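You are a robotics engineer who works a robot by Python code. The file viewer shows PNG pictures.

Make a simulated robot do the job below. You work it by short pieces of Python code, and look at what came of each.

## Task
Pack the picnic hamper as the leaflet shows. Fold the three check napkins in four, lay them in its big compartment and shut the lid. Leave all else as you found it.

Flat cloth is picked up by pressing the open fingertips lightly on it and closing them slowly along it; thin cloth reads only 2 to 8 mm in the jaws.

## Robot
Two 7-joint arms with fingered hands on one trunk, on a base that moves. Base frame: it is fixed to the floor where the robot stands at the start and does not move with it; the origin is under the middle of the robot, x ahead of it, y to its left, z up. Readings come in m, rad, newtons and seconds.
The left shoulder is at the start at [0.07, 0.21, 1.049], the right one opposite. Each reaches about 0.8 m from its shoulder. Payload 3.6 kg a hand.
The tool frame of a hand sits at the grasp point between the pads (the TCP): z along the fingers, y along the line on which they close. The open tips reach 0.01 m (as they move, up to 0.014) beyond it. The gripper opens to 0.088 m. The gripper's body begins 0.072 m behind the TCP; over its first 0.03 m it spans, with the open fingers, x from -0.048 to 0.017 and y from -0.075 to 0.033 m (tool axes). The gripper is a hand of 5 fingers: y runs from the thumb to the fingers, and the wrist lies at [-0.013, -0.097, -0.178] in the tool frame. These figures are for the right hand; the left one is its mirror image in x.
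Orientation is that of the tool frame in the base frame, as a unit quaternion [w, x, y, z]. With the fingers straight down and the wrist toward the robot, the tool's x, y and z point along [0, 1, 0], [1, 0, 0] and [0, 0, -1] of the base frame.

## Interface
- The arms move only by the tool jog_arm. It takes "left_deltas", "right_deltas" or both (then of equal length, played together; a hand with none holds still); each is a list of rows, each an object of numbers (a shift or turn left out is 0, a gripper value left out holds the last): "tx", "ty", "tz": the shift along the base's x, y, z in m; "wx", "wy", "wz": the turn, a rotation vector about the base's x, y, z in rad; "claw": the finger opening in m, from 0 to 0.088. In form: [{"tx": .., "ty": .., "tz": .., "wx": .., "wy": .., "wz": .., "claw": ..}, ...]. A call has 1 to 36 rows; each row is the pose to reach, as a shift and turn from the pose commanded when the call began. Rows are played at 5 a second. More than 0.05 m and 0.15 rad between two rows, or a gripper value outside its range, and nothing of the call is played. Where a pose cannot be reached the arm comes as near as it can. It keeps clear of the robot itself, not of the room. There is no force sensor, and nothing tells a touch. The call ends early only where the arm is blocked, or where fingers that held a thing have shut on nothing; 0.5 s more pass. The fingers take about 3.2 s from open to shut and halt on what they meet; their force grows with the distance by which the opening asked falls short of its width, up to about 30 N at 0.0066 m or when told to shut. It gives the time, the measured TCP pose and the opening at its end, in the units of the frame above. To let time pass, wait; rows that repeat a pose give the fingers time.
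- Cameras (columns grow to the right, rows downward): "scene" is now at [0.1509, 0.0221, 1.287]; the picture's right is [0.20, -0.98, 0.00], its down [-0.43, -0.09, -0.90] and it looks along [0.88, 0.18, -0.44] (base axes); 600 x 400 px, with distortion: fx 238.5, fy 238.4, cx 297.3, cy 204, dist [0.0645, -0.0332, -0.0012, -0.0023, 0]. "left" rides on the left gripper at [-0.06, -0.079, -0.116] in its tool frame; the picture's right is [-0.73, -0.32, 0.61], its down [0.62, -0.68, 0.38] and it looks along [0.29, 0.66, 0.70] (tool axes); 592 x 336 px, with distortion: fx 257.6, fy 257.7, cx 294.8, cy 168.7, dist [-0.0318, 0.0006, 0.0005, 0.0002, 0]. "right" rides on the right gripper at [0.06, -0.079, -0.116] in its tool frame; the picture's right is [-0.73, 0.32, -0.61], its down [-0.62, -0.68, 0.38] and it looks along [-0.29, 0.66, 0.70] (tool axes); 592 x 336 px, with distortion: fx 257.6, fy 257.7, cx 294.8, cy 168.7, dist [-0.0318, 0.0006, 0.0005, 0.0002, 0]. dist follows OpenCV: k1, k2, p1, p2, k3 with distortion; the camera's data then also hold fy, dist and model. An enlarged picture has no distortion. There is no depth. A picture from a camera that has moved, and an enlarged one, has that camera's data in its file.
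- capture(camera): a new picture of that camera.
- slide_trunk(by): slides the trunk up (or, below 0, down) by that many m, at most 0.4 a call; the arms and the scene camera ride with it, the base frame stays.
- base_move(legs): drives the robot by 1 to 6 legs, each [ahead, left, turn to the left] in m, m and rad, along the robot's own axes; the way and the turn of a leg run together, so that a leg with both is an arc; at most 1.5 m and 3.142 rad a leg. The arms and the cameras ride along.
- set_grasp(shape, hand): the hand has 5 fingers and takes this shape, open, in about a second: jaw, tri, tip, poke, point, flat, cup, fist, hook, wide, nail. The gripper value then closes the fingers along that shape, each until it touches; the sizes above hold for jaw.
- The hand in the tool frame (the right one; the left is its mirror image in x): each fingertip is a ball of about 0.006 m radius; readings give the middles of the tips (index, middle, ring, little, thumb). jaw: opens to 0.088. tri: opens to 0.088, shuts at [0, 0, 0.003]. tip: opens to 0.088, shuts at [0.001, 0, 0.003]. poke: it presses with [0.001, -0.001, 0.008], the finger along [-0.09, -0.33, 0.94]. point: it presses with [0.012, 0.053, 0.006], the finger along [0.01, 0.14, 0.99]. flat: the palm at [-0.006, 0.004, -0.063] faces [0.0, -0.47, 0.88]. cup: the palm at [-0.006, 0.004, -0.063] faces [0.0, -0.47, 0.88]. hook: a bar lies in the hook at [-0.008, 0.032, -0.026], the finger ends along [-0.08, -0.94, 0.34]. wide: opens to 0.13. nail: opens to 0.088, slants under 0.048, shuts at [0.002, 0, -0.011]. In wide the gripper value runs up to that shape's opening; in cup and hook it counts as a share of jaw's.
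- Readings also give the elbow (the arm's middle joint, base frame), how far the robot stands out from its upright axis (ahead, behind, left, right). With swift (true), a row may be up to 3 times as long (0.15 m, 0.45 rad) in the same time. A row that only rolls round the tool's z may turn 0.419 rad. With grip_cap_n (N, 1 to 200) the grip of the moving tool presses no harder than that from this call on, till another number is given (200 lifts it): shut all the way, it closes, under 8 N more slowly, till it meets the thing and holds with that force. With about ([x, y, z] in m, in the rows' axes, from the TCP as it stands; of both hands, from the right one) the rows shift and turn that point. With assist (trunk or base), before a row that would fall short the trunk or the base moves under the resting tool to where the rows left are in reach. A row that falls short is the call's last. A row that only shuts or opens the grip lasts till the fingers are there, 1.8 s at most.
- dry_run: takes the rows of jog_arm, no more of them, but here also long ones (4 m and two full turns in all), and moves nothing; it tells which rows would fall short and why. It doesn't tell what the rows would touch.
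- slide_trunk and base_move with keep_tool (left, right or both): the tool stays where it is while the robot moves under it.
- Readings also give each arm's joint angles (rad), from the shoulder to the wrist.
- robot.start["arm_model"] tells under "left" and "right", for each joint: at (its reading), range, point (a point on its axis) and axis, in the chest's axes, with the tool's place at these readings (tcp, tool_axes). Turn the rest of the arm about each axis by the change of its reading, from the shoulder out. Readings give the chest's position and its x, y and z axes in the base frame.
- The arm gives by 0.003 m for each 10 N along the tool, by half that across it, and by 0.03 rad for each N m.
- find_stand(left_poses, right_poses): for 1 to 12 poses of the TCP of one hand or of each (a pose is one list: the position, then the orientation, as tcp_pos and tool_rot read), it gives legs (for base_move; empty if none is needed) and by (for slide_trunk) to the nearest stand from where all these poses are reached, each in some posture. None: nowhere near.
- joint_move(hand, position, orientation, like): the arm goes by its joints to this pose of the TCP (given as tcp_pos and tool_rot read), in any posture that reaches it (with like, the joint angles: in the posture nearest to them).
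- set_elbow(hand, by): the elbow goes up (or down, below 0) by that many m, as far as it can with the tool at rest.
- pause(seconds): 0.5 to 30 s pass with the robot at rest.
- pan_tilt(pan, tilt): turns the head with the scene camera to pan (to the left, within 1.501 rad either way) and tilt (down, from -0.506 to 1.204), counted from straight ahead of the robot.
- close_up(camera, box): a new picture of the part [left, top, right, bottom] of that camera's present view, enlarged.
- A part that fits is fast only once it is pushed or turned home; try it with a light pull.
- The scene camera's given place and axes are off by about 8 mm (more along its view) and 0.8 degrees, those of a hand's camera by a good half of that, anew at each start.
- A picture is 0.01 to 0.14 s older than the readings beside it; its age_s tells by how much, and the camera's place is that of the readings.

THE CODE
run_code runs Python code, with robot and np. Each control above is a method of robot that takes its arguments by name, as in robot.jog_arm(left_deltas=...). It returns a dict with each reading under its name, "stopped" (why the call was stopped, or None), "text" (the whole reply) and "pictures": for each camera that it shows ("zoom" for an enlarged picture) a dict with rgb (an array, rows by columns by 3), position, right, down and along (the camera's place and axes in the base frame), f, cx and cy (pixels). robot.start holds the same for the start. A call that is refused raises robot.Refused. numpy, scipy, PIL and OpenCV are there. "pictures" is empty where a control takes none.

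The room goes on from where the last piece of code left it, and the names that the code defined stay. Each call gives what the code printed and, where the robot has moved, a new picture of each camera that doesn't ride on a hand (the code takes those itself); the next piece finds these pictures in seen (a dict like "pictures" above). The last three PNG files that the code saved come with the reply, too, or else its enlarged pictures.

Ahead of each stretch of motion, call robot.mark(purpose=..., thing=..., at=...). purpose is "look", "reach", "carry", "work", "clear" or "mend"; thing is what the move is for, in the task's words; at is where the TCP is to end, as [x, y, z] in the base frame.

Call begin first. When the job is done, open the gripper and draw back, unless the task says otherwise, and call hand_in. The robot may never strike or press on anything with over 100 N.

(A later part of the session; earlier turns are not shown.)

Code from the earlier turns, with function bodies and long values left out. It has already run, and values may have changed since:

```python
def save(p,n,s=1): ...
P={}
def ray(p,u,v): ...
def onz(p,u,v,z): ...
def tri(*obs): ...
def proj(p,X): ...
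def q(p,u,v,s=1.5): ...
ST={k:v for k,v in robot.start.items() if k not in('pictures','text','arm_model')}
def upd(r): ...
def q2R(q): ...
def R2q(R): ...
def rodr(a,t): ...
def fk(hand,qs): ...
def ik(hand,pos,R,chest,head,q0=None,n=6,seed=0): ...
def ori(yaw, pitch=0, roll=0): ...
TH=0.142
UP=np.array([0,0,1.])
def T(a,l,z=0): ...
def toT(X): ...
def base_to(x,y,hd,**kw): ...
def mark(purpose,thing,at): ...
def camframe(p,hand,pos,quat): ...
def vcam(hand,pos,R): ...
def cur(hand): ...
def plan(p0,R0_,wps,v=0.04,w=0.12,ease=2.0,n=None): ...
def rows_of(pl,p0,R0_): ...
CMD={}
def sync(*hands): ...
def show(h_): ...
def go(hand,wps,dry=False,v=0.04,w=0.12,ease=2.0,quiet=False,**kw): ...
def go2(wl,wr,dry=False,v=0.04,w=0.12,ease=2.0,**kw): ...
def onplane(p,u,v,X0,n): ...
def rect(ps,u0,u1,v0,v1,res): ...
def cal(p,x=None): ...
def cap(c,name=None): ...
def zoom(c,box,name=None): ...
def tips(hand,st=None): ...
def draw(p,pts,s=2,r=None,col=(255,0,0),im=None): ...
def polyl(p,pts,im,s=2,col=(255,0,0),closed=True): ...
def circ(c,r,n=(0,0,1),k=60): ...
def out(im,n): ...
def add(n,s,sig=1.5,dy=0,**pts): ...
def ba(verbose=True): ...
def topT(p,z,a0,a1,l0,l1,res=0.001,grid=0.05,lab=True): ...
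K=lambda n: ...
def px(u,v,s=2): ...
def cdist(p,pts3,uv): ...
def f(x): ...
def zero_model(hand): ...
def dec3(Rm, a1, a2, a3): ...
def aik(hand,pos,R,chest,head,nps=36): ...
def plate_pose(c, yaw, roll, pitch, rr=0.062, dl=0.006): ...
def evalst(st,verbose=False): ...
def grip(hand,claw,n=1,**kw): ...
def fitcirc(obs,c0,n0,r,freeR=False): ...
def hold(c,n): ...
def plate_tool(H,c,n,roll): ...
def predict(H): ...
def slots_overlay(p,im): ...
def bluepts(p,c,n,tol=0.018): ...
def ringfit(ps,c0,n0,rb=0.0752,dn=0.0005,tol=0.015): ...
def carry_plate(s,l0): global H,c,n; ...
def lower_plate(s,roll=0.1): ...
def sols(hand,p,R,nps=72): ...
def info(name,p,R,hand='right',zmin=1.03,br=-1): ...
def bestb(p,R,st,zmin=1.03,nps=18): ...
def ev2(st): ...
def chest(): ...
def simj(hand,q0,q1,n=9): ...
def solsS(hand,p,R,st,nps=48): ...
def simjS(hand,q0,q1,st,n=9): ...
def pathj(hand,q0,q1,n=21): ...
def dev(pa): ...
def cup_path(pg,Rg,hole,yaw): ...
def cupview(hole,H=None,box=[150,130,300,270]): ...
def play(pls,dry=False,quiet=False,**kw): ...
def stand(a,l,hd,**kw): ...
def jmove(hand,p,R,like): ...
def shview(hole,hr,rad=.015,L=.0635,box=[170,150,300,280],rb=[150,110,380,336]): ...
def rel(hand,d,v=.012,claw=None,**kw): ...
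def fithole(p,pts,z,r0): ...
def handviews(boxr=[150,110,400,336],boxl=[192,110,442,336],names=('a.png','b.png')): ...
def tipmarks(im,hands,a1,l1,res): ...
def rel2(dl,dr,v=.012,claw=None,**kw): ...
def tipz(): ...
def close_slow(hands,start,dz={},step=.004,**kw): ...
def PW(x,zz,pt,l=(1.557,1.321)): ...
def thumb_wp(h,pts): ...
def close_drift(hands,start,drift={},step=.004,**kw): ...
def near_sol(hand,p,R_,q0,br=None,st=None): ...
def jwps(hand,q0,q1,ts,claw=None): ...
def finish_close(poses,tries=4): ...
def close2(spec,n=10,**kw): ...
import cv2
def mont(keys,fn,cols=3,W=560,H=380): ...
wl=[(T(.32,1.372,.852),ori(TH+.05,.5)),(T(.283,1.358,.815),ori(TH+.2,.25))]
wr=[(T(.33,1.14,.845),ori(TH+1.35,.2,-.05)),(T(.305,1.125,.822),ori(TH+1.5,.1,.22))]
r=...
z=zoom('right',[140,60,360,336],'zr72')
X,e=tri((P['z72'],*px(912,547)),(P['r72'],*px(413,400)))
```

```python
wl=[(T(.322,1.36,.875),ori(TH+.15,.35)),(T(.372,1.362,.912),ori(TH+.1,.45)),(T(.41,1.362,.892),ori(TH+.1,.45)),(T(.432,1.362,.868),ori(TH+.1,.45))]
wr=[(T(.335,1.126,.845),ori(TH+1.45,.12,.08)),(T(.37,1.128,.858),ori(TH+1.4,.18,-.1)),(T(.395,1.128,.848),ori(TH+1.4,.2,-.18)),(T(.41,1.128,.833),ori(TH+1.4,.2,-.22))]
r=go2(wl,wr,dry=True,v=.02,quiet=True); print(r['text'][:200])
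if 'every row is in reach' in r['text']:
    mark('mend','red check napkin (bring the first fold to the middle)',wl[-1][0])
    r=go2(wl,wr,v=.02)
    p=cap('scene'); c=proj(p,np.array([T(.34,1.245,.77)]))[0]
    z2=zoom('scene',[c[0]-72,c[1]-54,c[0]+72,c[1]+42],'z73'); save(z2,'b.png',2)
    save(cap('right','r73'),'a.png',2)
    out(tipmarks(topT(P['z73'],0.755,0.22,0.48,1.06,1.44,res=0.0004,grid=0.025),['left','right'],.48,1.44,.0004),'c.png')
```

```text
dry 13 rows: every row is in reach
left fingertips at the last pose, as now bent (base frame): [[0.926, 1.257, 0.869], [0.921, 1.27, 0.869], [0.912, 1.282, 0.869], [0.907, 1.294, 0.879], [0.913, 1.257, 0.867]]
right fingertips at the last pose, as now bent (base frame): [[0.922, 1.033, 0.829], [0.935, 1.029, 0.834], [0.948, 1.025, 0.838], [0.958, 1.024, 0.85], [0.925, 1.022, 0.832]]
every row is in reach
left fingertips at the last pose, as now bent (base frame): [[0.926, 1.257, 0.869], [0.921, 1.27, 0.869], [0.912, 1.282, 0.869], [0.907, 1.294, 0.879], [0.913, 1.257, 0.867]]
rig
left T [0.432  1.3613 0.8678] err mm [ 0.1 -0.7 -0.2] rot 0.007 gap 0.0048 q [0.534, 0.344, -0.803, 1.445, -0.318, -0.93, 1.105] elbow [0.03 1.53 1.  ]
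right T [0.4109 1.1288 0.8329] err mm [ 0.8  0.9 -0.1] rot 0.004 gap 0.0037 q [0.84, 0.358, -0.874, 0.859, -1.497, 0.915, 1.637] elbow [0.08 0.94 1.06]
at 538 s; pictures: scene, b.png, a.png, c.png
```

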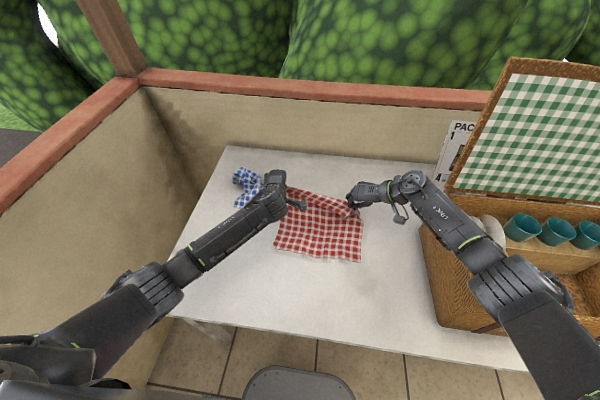

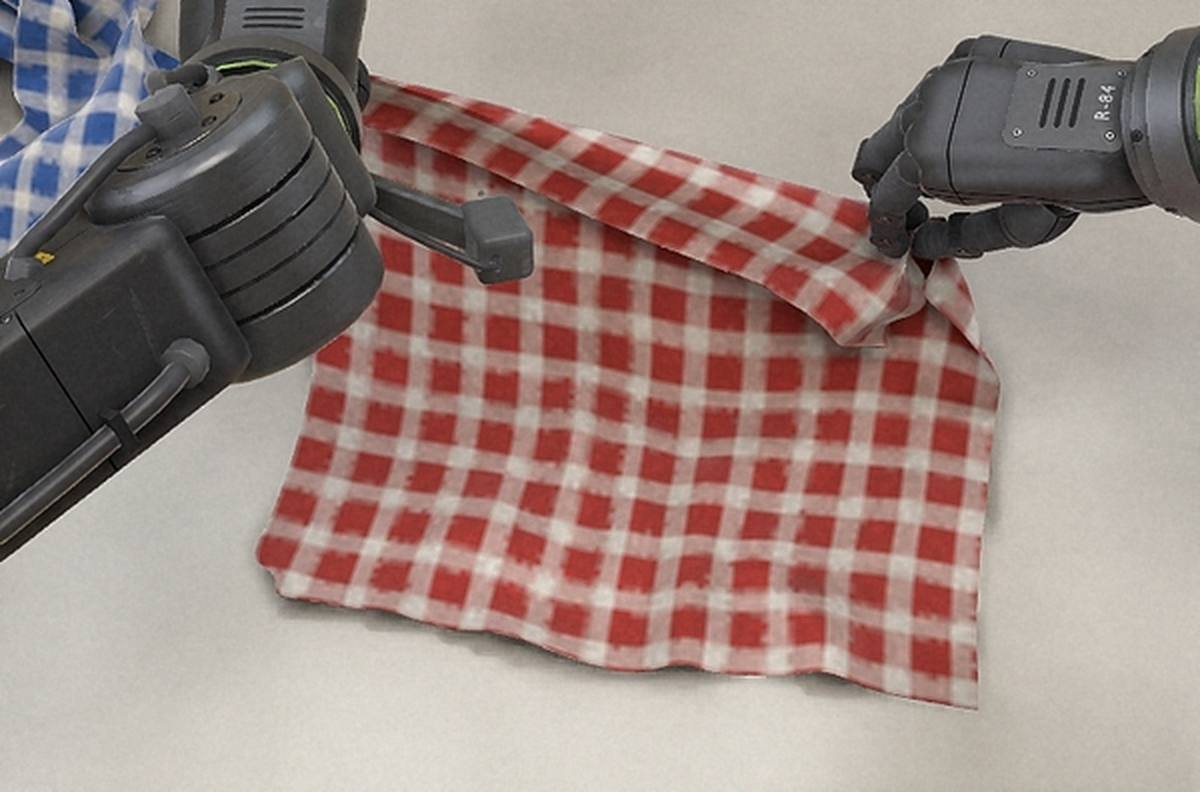

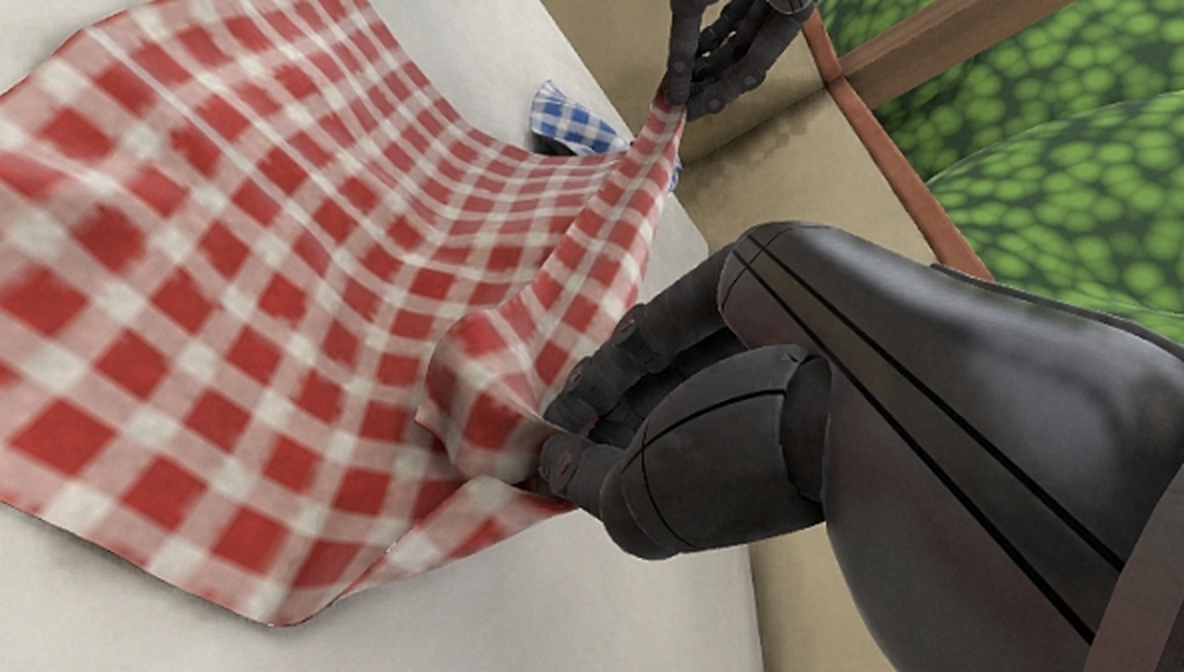

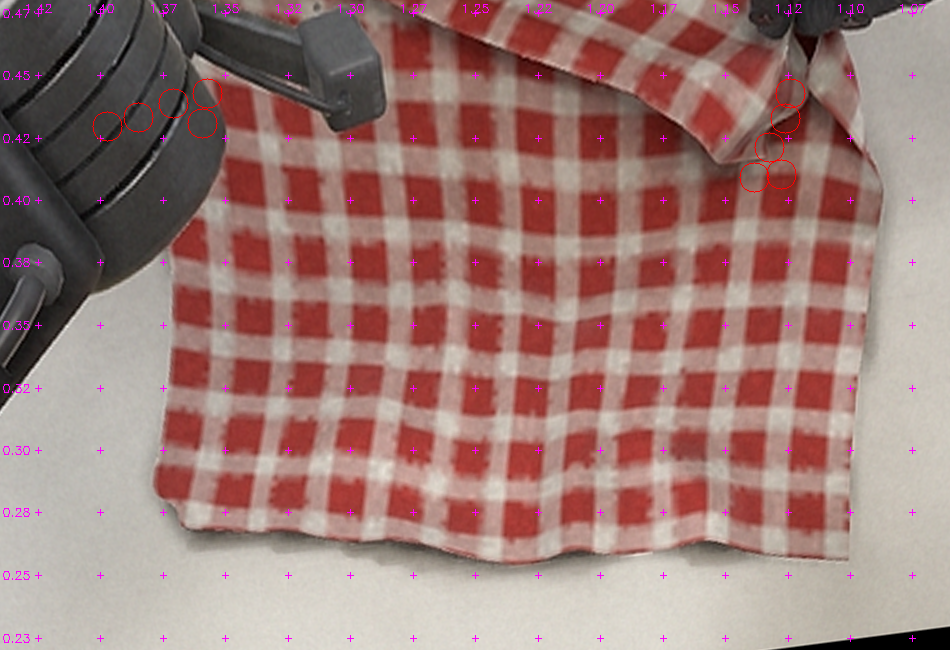

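```python
wl=[(T(.402,1.361,.858),ori(TH+.1,.42)),(T(.35,1.36,.84),ori(TH+.15,.32)),(T(.305,1.358,.808),ori(TH+.22,.2)),(T(.294,1.357,.79),ori(TH+.25,.14))]
wr=[(T(.388,1.128,.826),ori(TH+1.42,.18,-.12)),(T(.352,1.127,.817),ori(TH+1.46,.14,.06)),(T(.322,1.126,.808),ori(TH+1.5,.1,.2)),(T(.312,1.126,.803),ori(TH+1.5,.1,.24))]
r=go2(wl,wr,dry=True,v=.018,quiet=True); print(r['text'][:200])
if 'every row is in reach' in r['text']:
    mark('work','red check napkin (first fold)',wr[-1][0])
    r=go2(wl,wr,v=.018)
    p=cap('scene'); c=proj(p,np.array([T(.33,1.245,.77)]))[0]
    z2=zoom('scene',[c[0]-69,c[1]-48,c[0]+69,c[1]+44],'z74')
    save(cap('right','r74'),'a.png',2); save(cap('left','l74'),'b.png',2)
    out(tipmarks(topT(P['z74'],0.757,0.22,0.45,1.06,1.44,res=0.0003,grid=0.025),['left','right'],.45,1.44,.0003),'c.png')
```

```text
dry 12 rows: every row is in reach
left fingertips at the last pose, as now bent (base frame): [[0.79, 1.234, 0.787], [0.783, 1.246, 0.789], [0.773, 1.257, 0.79], [0.769, 1.27, 0.801], [0.778, 1.231, 0.79]]
right fingertips at the last pose, as now bent (base frame): [[0.823, 1.017, 0.801], [0.837, 1.014, 0.799], [0.851, 1.013, 0.797], [0.865, 1.015, 0.804], [0.828, 1.006, 0.803]]
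every row is in reach
left fingertips at the last pose, as now bent (base frame): [[0.79, 1.234, 0.787], [0.783, 1.246, 0.789], [0.773, 1.257, 0.79], [0.769, 1.27, 0.801], [0.778, 1.231, 0.79]]
right 
left T [0.2945 1.3562 0.7901] err mm [ 0.6 -0.7  0.1] rot 0.004 gap 0.0048 q [0.265, 0.36, -0.787, 1.689, -0.265, -1.25, 1.148] elbow [-0.04  1.54  0.97]
right T [0.3124 1.1259 0.8027] err mm [ 0.4 -0.  -0.3] rot 0.005 gap 0.0037 q [0.874, 0.349, -1.037, 0.77, -1.386, 1.272, 1.782] elbow [0.09 0.94 1.06]
at 541 s; pictures: scene, a.png, b.png, c.png
```

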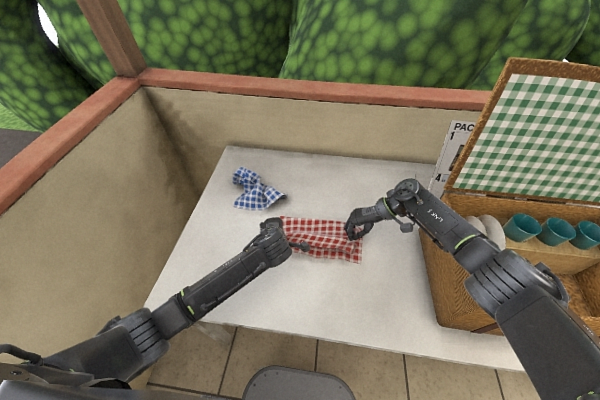

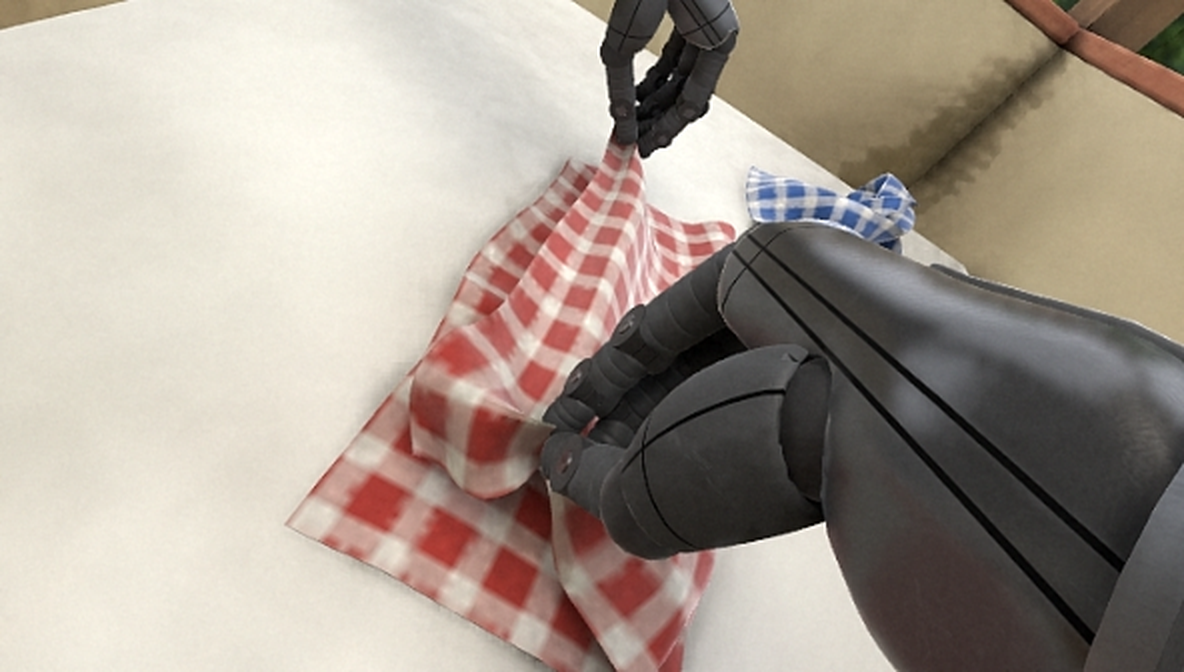

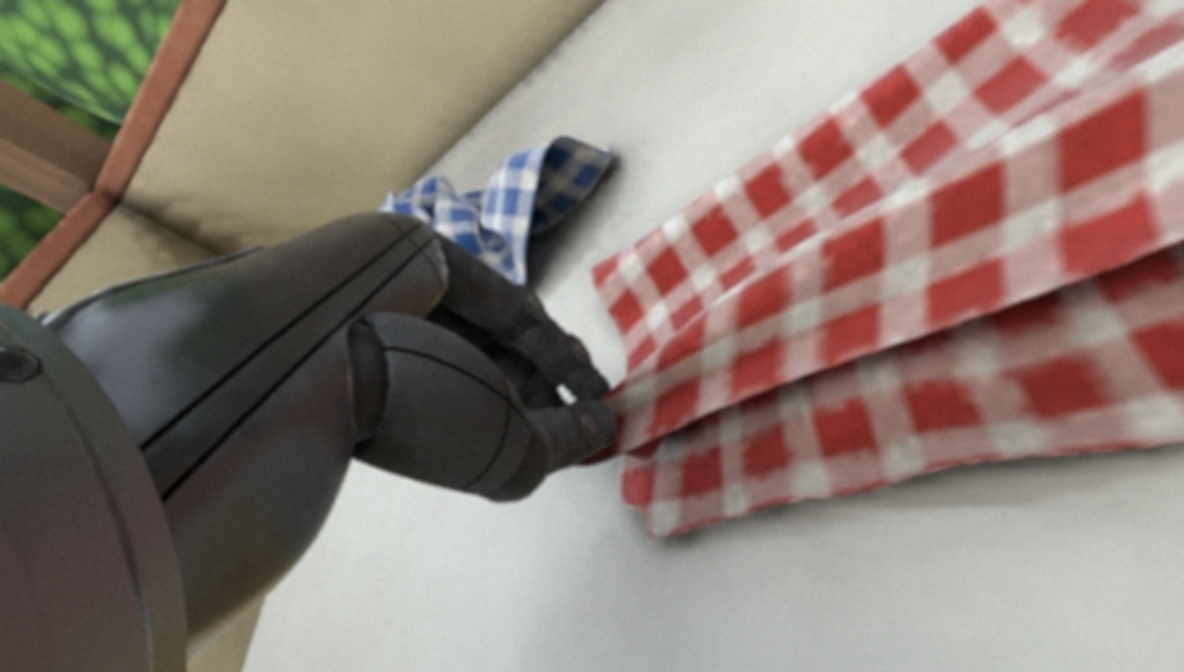

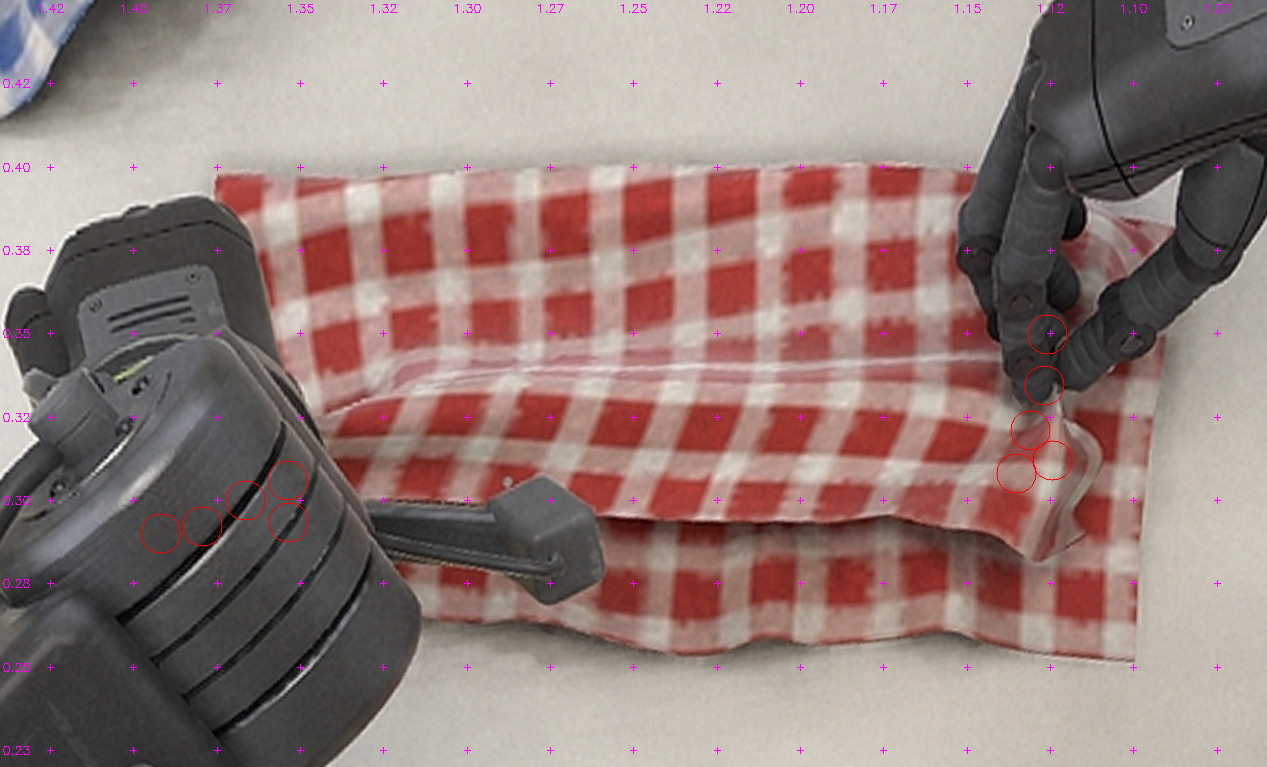

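```python
RLc,RRc=CMD['left'][1],CMD['right'][1]
wl=[(T(.282,1.357,.786),RLc),(T(.281,1.357,.777),RLc),(T(.284,1.357,.77),ori(TH+.25,.08))]
wr=[(T(.301,1.126,.80),RRc),(T(.303,1.126,.788),RRc),(T(.311,1.126,.775),ori(TH+1.5,.06,.15))]
r=go2(wl,wr,v=.008)
save(cap('right','r75'),'a.png',2)
if r['ok']:
    mark('clear','red check napkin',T(.311,1.126,.815))
    pl_,pr_=CMD['left'][0],CMD['right'][0]; RLc,RRc=CMD['left'][1],CMD['right'][1]
    ds=(0.001,.003,.006,.012,.022,.036)
    r=play({'left':[(pl_+d*UP,RLc,.032) for d in ds],'right':[(pr_+d*UP,RRc,.036) for d in ds]})
    save(cap('right','r76'),'b.png',2)
    z2=zoom('scene',[c[0]-69,c[1]-48,c[0]+69,c[1]+44],'z76')
    out(tipmarks(topT(P['z76'],0.757,0.22,0.45,1.06,1.44,res=0.0003,grid=0.025),['left','right'],.45,1.44,.0003),'c.png')
```

```text
left T [0.2846 1.3566 0.7699] err mm [ 0.6 -0.3 -0.1] rot 0.004 gap 0.0048 q [0.26, 0.363, -0.801, 1.649, -0.222, -1.229, 1.157] elbow [-0.04  1.54  0.97]
right T [0.3119 1.1264 0.7743] err mm [ 0.8  0.5 -0.7] rot 0.004 gap 0.0037 q [0.834, 0.349, -1.059, 0.791, -1.436, 1.166, 1.747] elbow [0.08 0.95 1.06]
left T [0.2838 1.3566 0.8052] err mm [-0.1 -0.4 -0.8] rot 0.004 gap 0.033 q [0.271, 0.38, -0.777, 1.765, -0.185, -1.332, 1.108] elbow [-0.04  1.55  0.97]
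right T [0.3116 1.1254 0.8107] err mm [ 0.7 -0.5 -0.3] rot 0.004 gap 0.035 q [0.852, 0.433, -1.066, 0.976, -1.447, 1.185, 1.88] elbow [0.08 0.92 1.06]
at 544 s; pictures: scene, a.png, b.png, c.png
```

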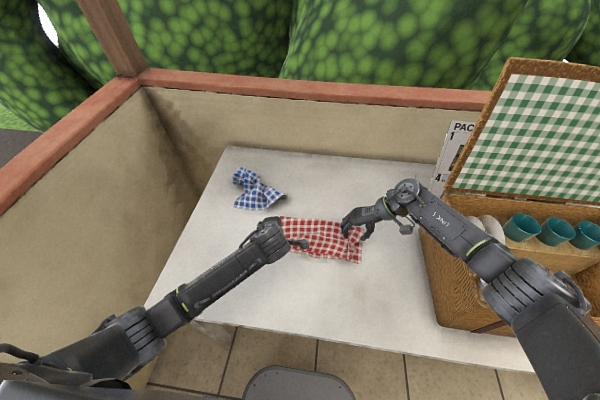

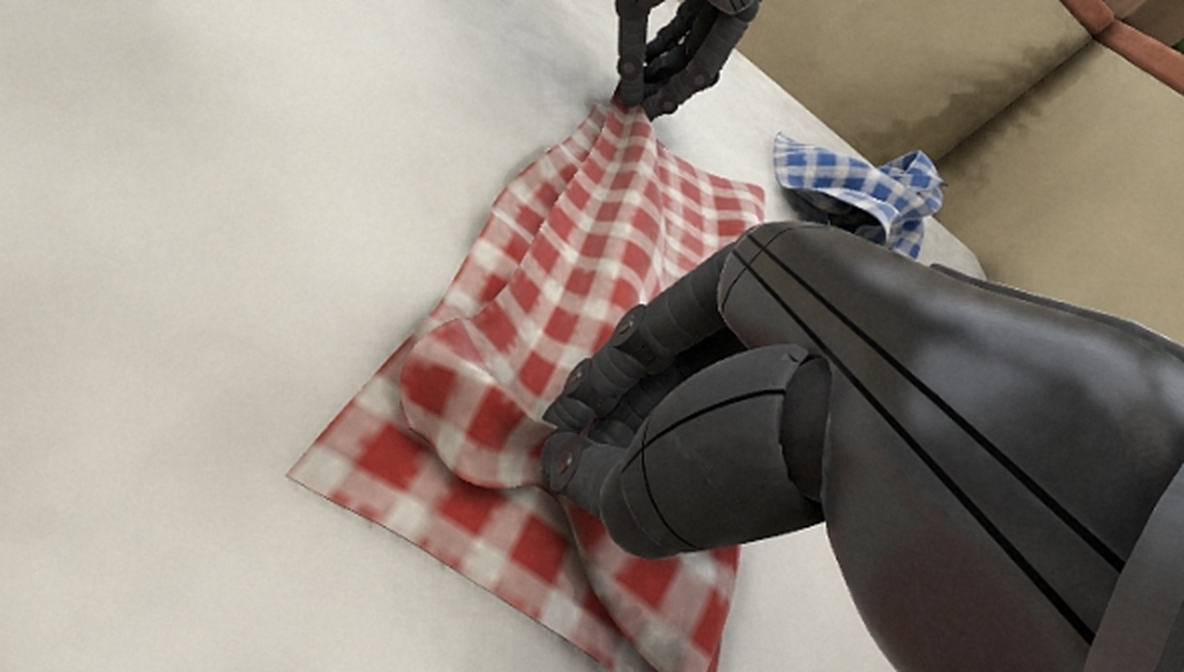

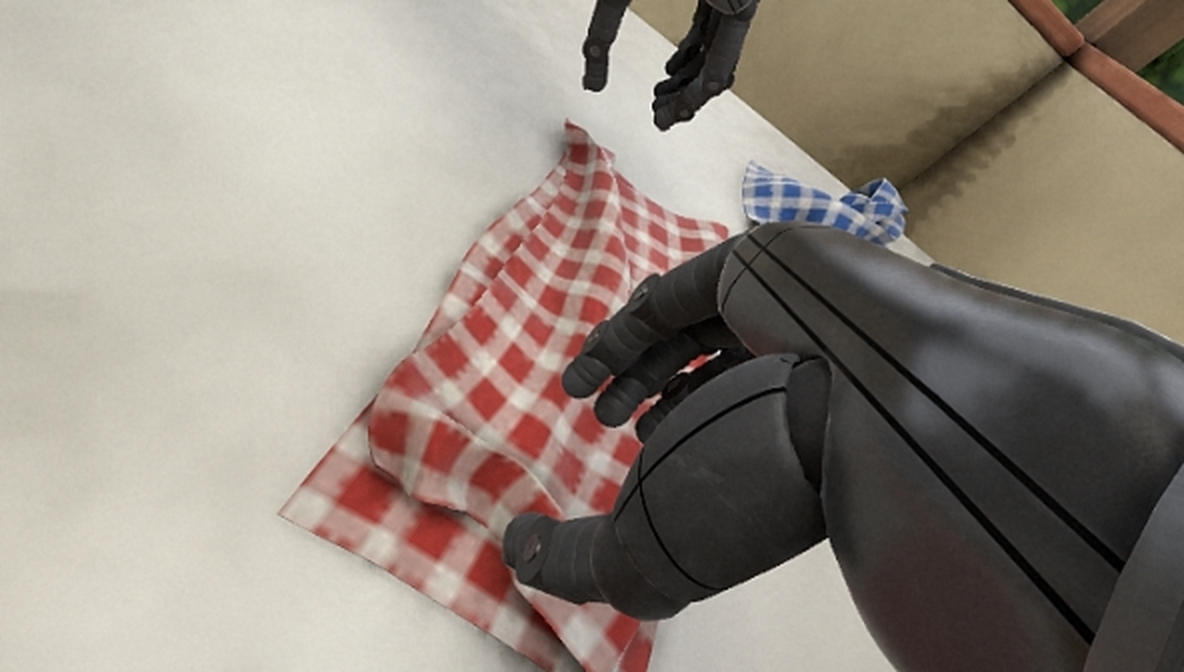

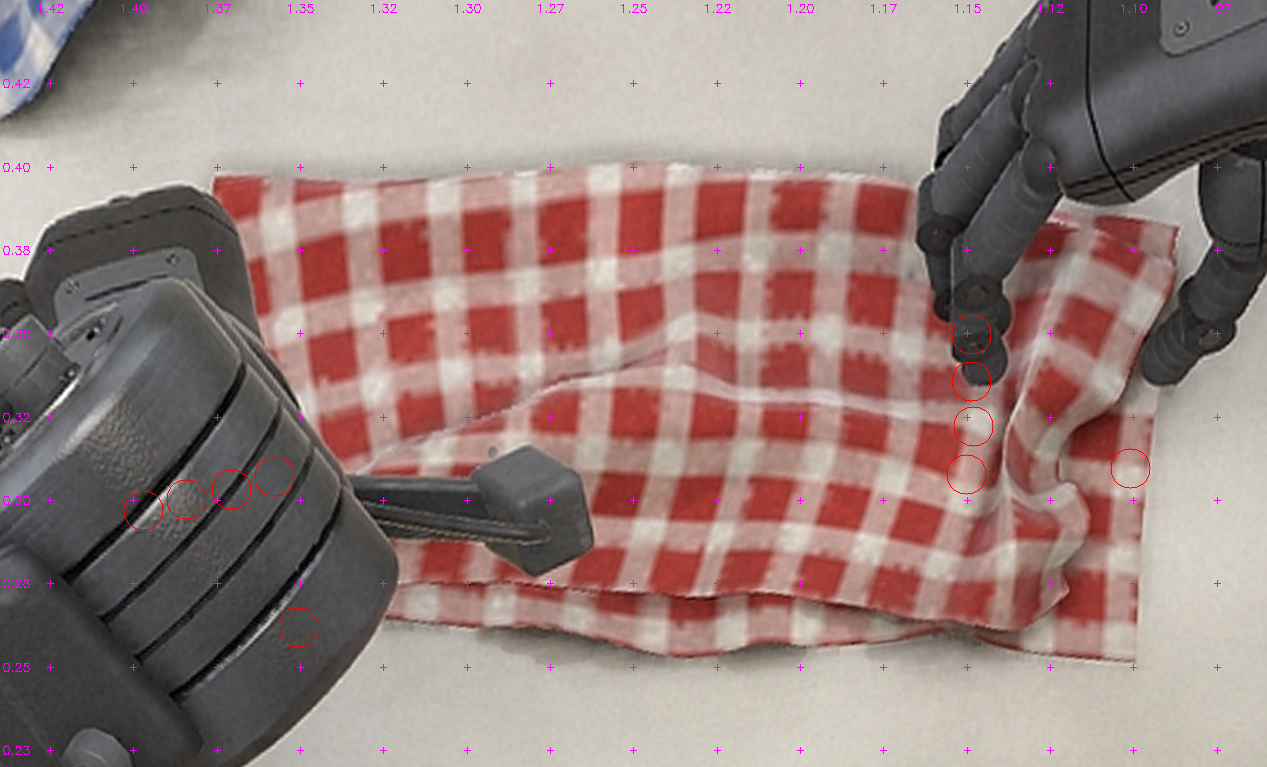

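```python
RC=ori(TH+np.pi/2-.08,.025); tc=T(.335,1.234,.7575)
wl=[(T(.26,1.375,.84),ori(TH+.1,.35)),(T(.17,1.41,.87),ori(TH-.4,.85),.04)]
wr=[(T(.318,1.16,.822),ori(TH+1.5,.05,.1),.07),(tc+.04*UP,RC,.07)]
r=go2(wl,wr,dry=True,v=.03,quiet=True); print(r['text'][:200])
r2=go('right',wr+[(tc,RC,.07)],dry=True,quiet=True); print(r2['text'][:200])
if 'every row is in reach' in r['text'] and 'every row is in reach' in r2['text']:
    mark('reach','red check napkin (its middle, for the second fold)',tc)
    r=go2(wl,wr,v=.03)
    save(cap('left','l77'),'b.png',2); save(cap('right','r77'),'a.png',2)
    z2=zoom('scene',[c[0]-69,c[1]-48,c[0]+69,c[1]+44],'z77')
    out(tipmarks(topT(P['z77'],0.757,0.22,0.45,1.06,1.44,res=0.0003,grid=0.025),['right'],.45,1.44,.0003),'c.png')
```

```text
dry 11 rows: every row is in reach
left fingertips at the last pose, as now bent (base frame): [[0.663, 1.26, 0.884], [0.667, 1.275, 0.884], [0.668, 1.288, 0.886], [0.666, 1.302, 0.894], [0.635, 1.273, 0.851]]
right fingertips at the last pose, as now bent (base frame): [[0.83, 1.142, 0.794], [0.844, 1.142, 0.795], [0.858, 1.145, 0.798], [0.871, 1.147, 0.808], [0.838, 1.094, 0.793]]
every row is in reach
left fingertips at the last pose, as now bent (base frame): [[0.663, 1.26, 0.884], [0.667, 1.275, 0.884], [0.668, 1.288, 0.886], [0.666, 1.302, 0.894], [0.635, 1.273, 0.851]]
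rig
dry 6 rows: every row is in reach
right fingertips at the last pose, as now bent (base frame): [[0.83, 1.142, 0.754], [0.844, 1.142, 0.755], [0.858, 1.145, 0.758], [0.871, 1.147, 0.768], [0.838, 1.094, 0.753]]
every row is in reach
right fingertips at the last pose, as now bent (base frame): [[0.83, 1.142, 0.754], [0.844, 1.142, 0.755], [0.858, 1.145, 0.758], [0.871, 1.147, 0.768], [0.838, 1.094, 0.753]]
left T [0.1705 1.4101 0.8699] err mm [ 0.5  0.1 -0.1] rot 0.005 gap 0.0398 q [-0.307, 0.972, -0.73, 2.063, -1.649, -0.62, 2.22] elbow [-0.17  1.69  1.06]
right T [0.3356 1.2335 0.7971] err mm [ 0.7 -0.4 -0.4] rot 0.002 gap 0.0717 q [0.887, 0.204, -1.152, 0.89, -1.616, 0.967, 1.986] elbow [0.1  0.99 1.06]
at 548 s; pictures: scene, b.png, a.png, c.png
```

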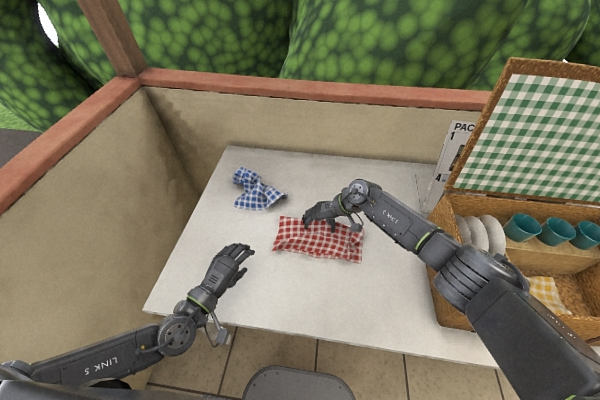

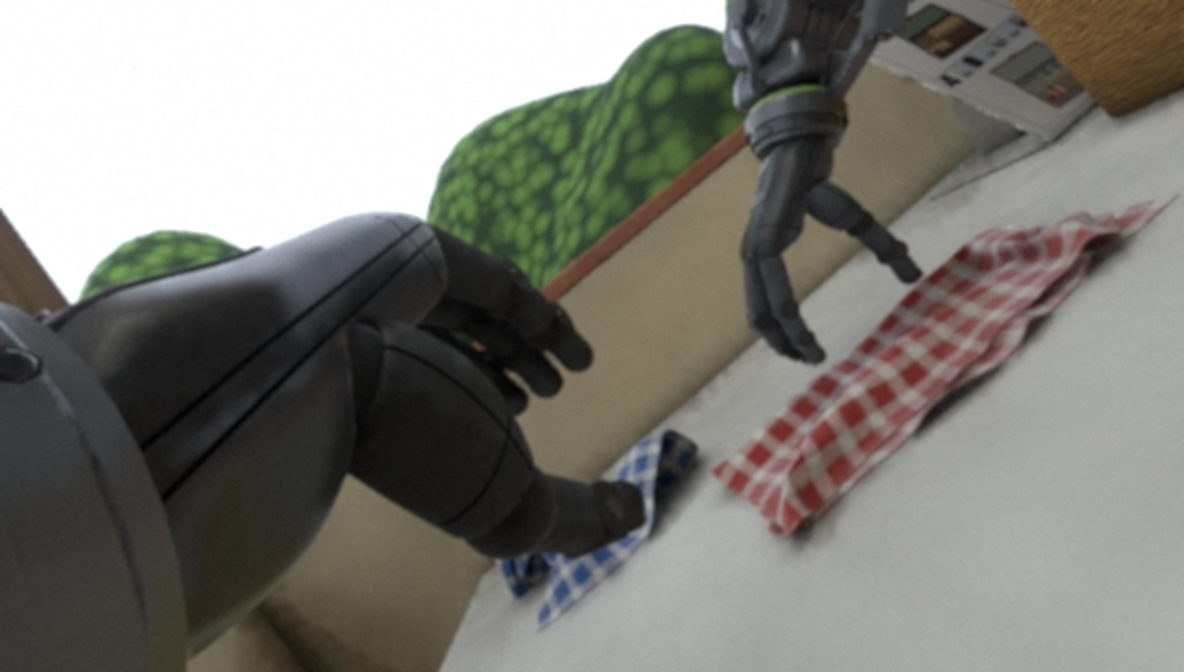

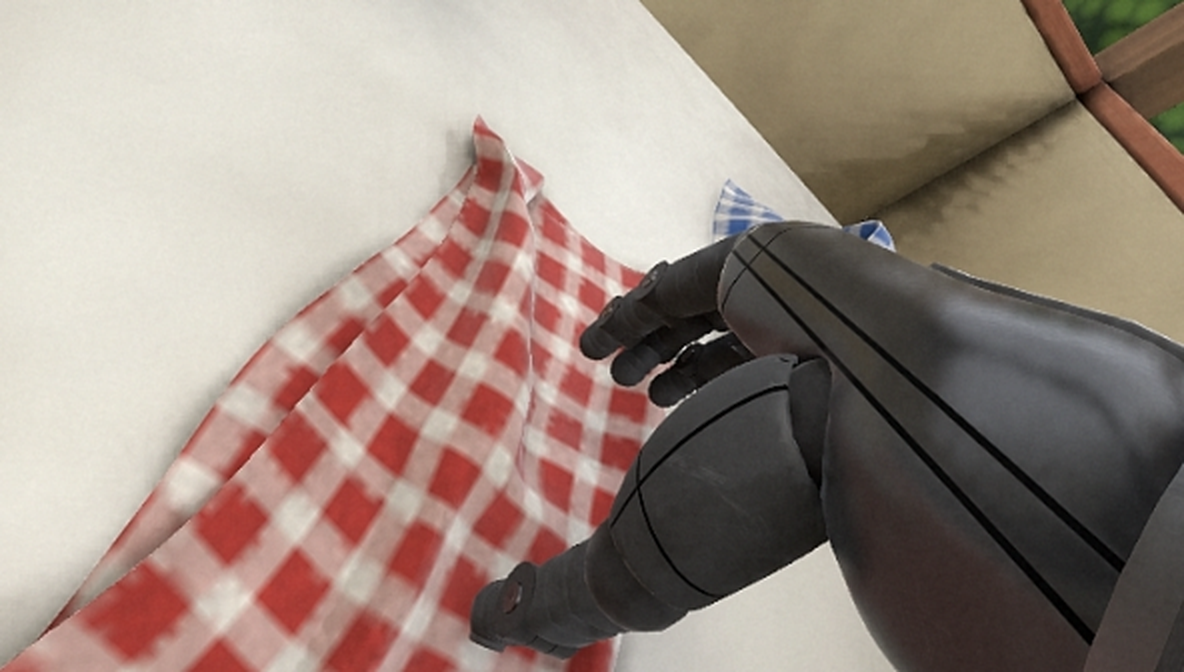

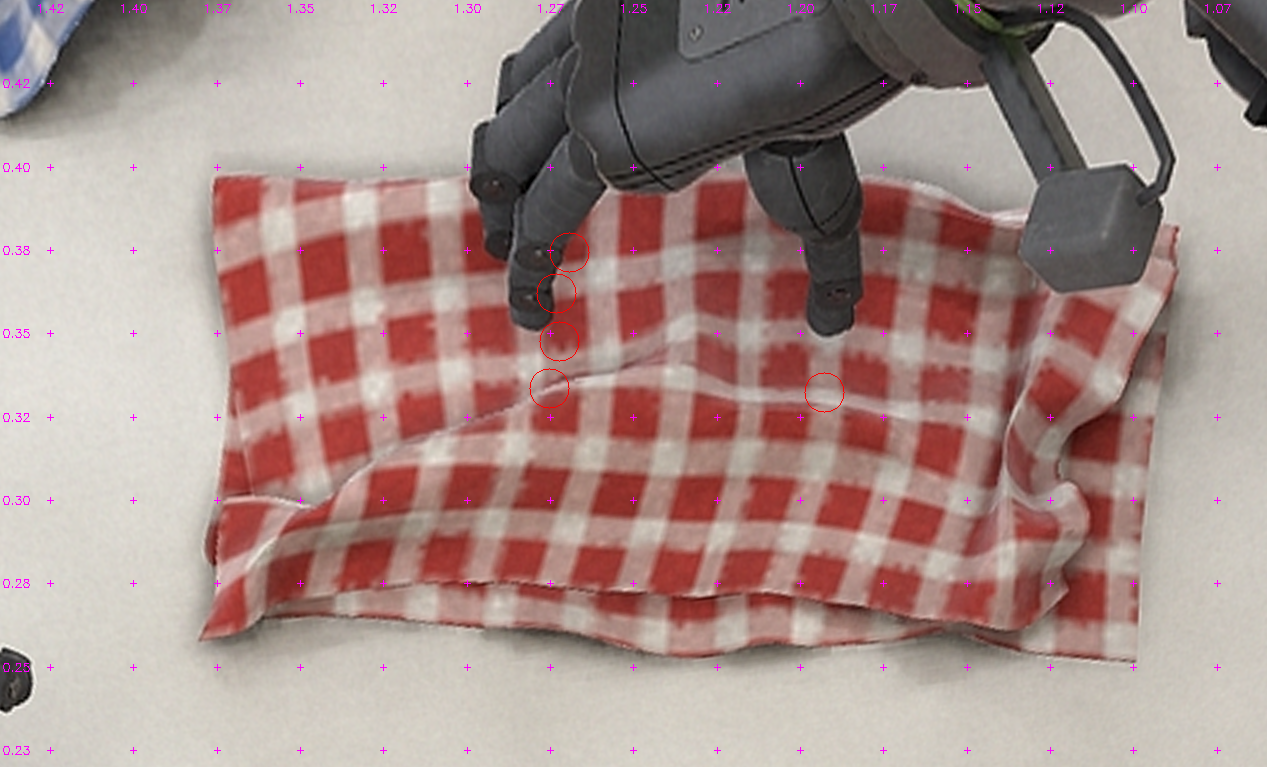

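```python
tc=T(.339,1.2335,.7575)
r=go('right',[(tc+.016*UP,RC,.07),(tc,RC,.07,.008)],v=.018)
tz=[toT(t)[2] for t in tips('right')]; print(np.round(tz,4))
if not r['stopped'] and abs(min(tz[:2])-tz[4])<0.0018:
    mark('work','red check napkin (second fold)',tc+.17*UP)
    r=close2({'right':(.07,0)},n=16,grip_cap_n=14)
zr=zoom('right',[130,110,420,336],'zr78'); out(draw(zr,tips('right'),r=.006),'a.png')
pl=cap('left'); cl=proj(pl,np.array([T(.30,1.235,.765)]))[0]
zl=zoom('left',[cl[0]-75,cl[1]-55,cl[0]+75,cl[1]+55],'zl78'); out(cv2.resize(zl['rgb'],None,fx=1.5,fy=1.5),'b.png')
z2=zoom('scene',[c[0]-69,c[1]-48,c[0]+69,c[1]+44],'z78')
out(tipmarks(topT(P['z78'],0.757,0.22,0.45,1.06,1.44,res=0.0003,grid=0.025),['right'],.45,1.44,.0003),'c.png')
```

```text
right T [0.34   1.2336 0.7608] err mm [1.  0.2 3.3] rot 0.004 gap 0.0697 q [0.88, 0.08, -1.122, 0.611, -1.564, 0.942, 1.782] elbow [0.1  1.03 1.06]
[0.7577 0.7582 0.7615 0.7744 0.7584]
right T [0.3397 1.2341 0.7602] err mm [0.6 0.6 2.7] rot 0.007 gap 0.0139 q [0.876, 0.08, -1.115, 0.604, -1.553, 0.944, 1.768] elbow [0.1  1.03 1.06]
right 0.0139 [[0.3366, 1.2462, 0.7588], [0.3496, 1.2463, 0.7584], [0.3642, 1.2435, 0.7605], [0.3766, 1.2426, 0.7708], [0.3378, 1.2333, 0.7616]]
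at 556 s; pictures: scene, a.png, b.png, c.png
```

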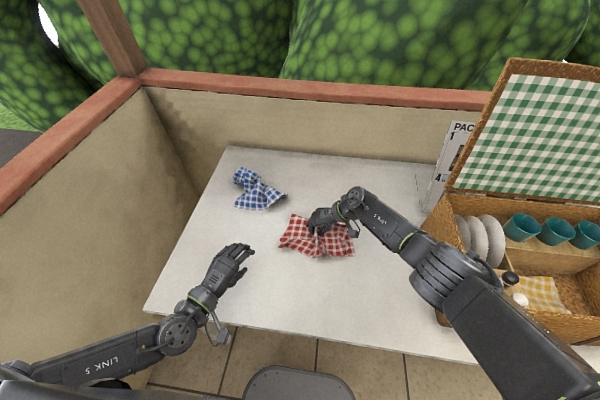

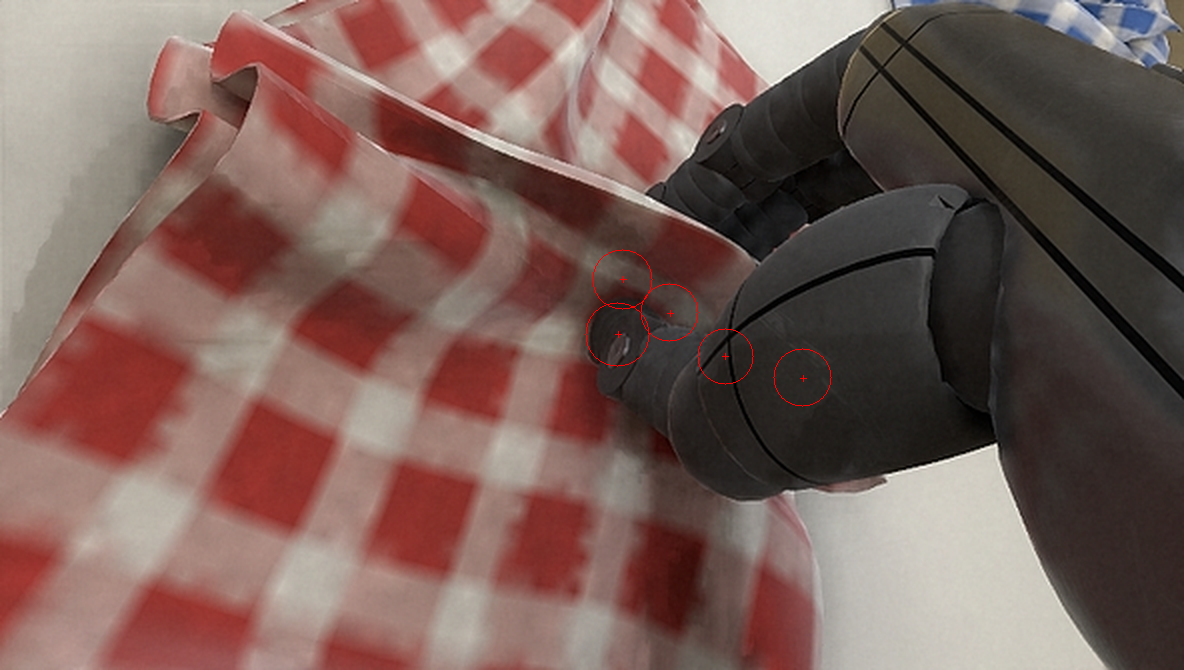

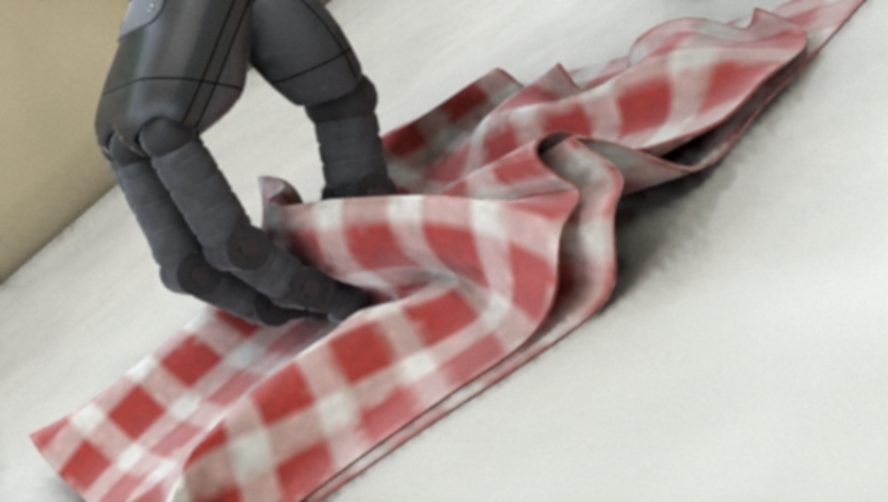

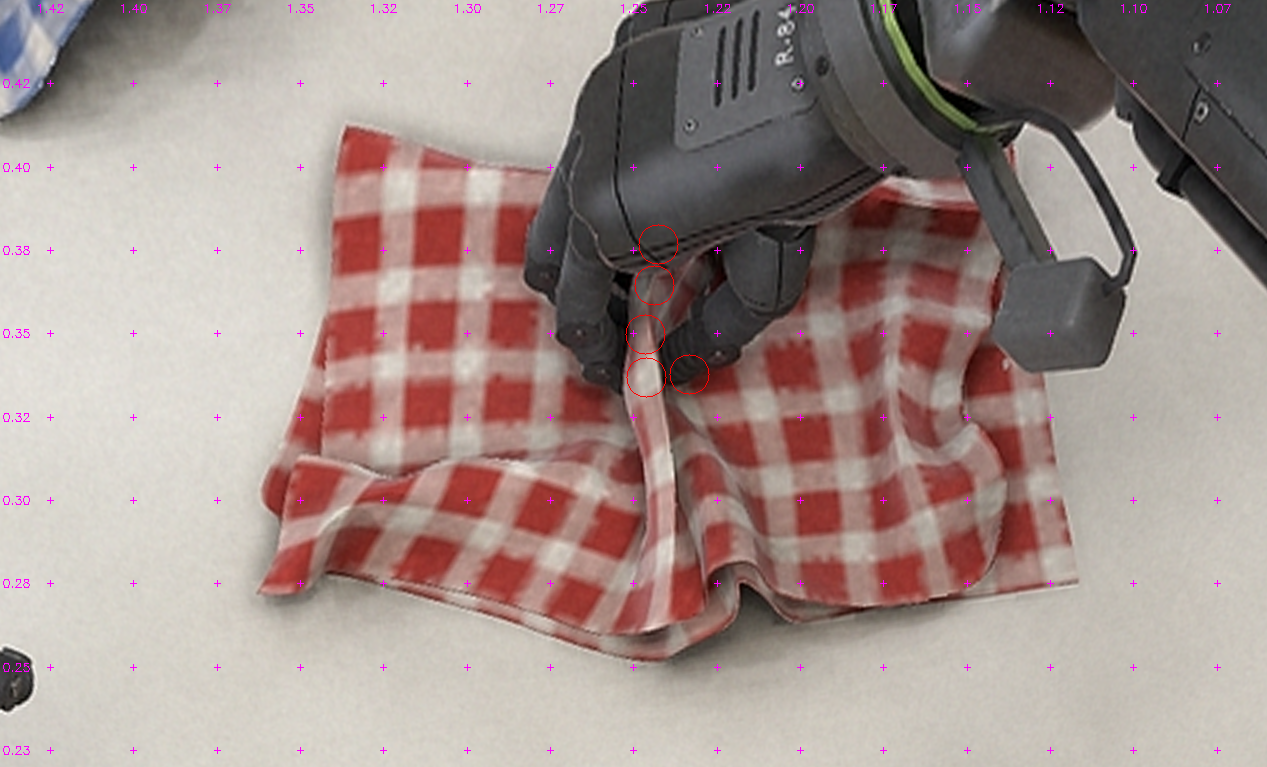

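```python
p_,R_=CMD['right'][:2]
r=play({'right':[(p_+d*UP,R_,0.0) for d in (.001,.002,.003,.004,.005,.006)]},grip_cap_n=16); print(r['stopped'],ST['right_finger_gap'])
if r['stopped']: sync('right')
RC0=ori(TH+np.pi/2-.06,.0,.03)
r=go('right',[(T(.338,1.2335,.83),RC0)],v=.012); print(r['stopped'],ST['right_finger_gap'],[np.round(toT(t),4).tolist() for t in tips('right')])
save(cap('right','r79'),'a.png',2)
zl=zoom('left',[cl[0]-105,cl[1]-95,cl[0]+85,cl[1]+55],'zl79'); out(cv2.resize(zl['rgb'],None,fx=1.5,fy=1.5),'b.png')
z2=zoom('scene',[c[0]-60,c[1]-48,c[0]+66,c[1]+36],'z79'); save(z2,'c.png',2)
```

```text
right T [0.3395 1.2329 0.7627] err mm [ 0.6 -0.6 -0.8] rot 0.002 gap 0.0099 q [0.874, 0.101, -1.124, 0.651, -1.566, 0.942, 1.803] elbow [0.1  1.02 1.06]
None 0.0099
right T [0.3389 1.2332 0.8295] err mm [ 1.  -0.1 -0.5] rot 0.006 gap 0.0092 q [0.948, 0.223, -1.173, 0.951, -1.618, 1.04, 2.077] elbow [0.11 0.98 1.08]
None 0.0092 [[0.3344, 1.2465, 0.8267], [0.3488, 1.2439, 0.8267], [0.3631, 1.2396, 0.8271], [0.3744, 1.24, 0.8381], [0.3379, 1.2342, 0.8304]]
at 560 s; pictures: scene, a.png, b.png, c.png
```

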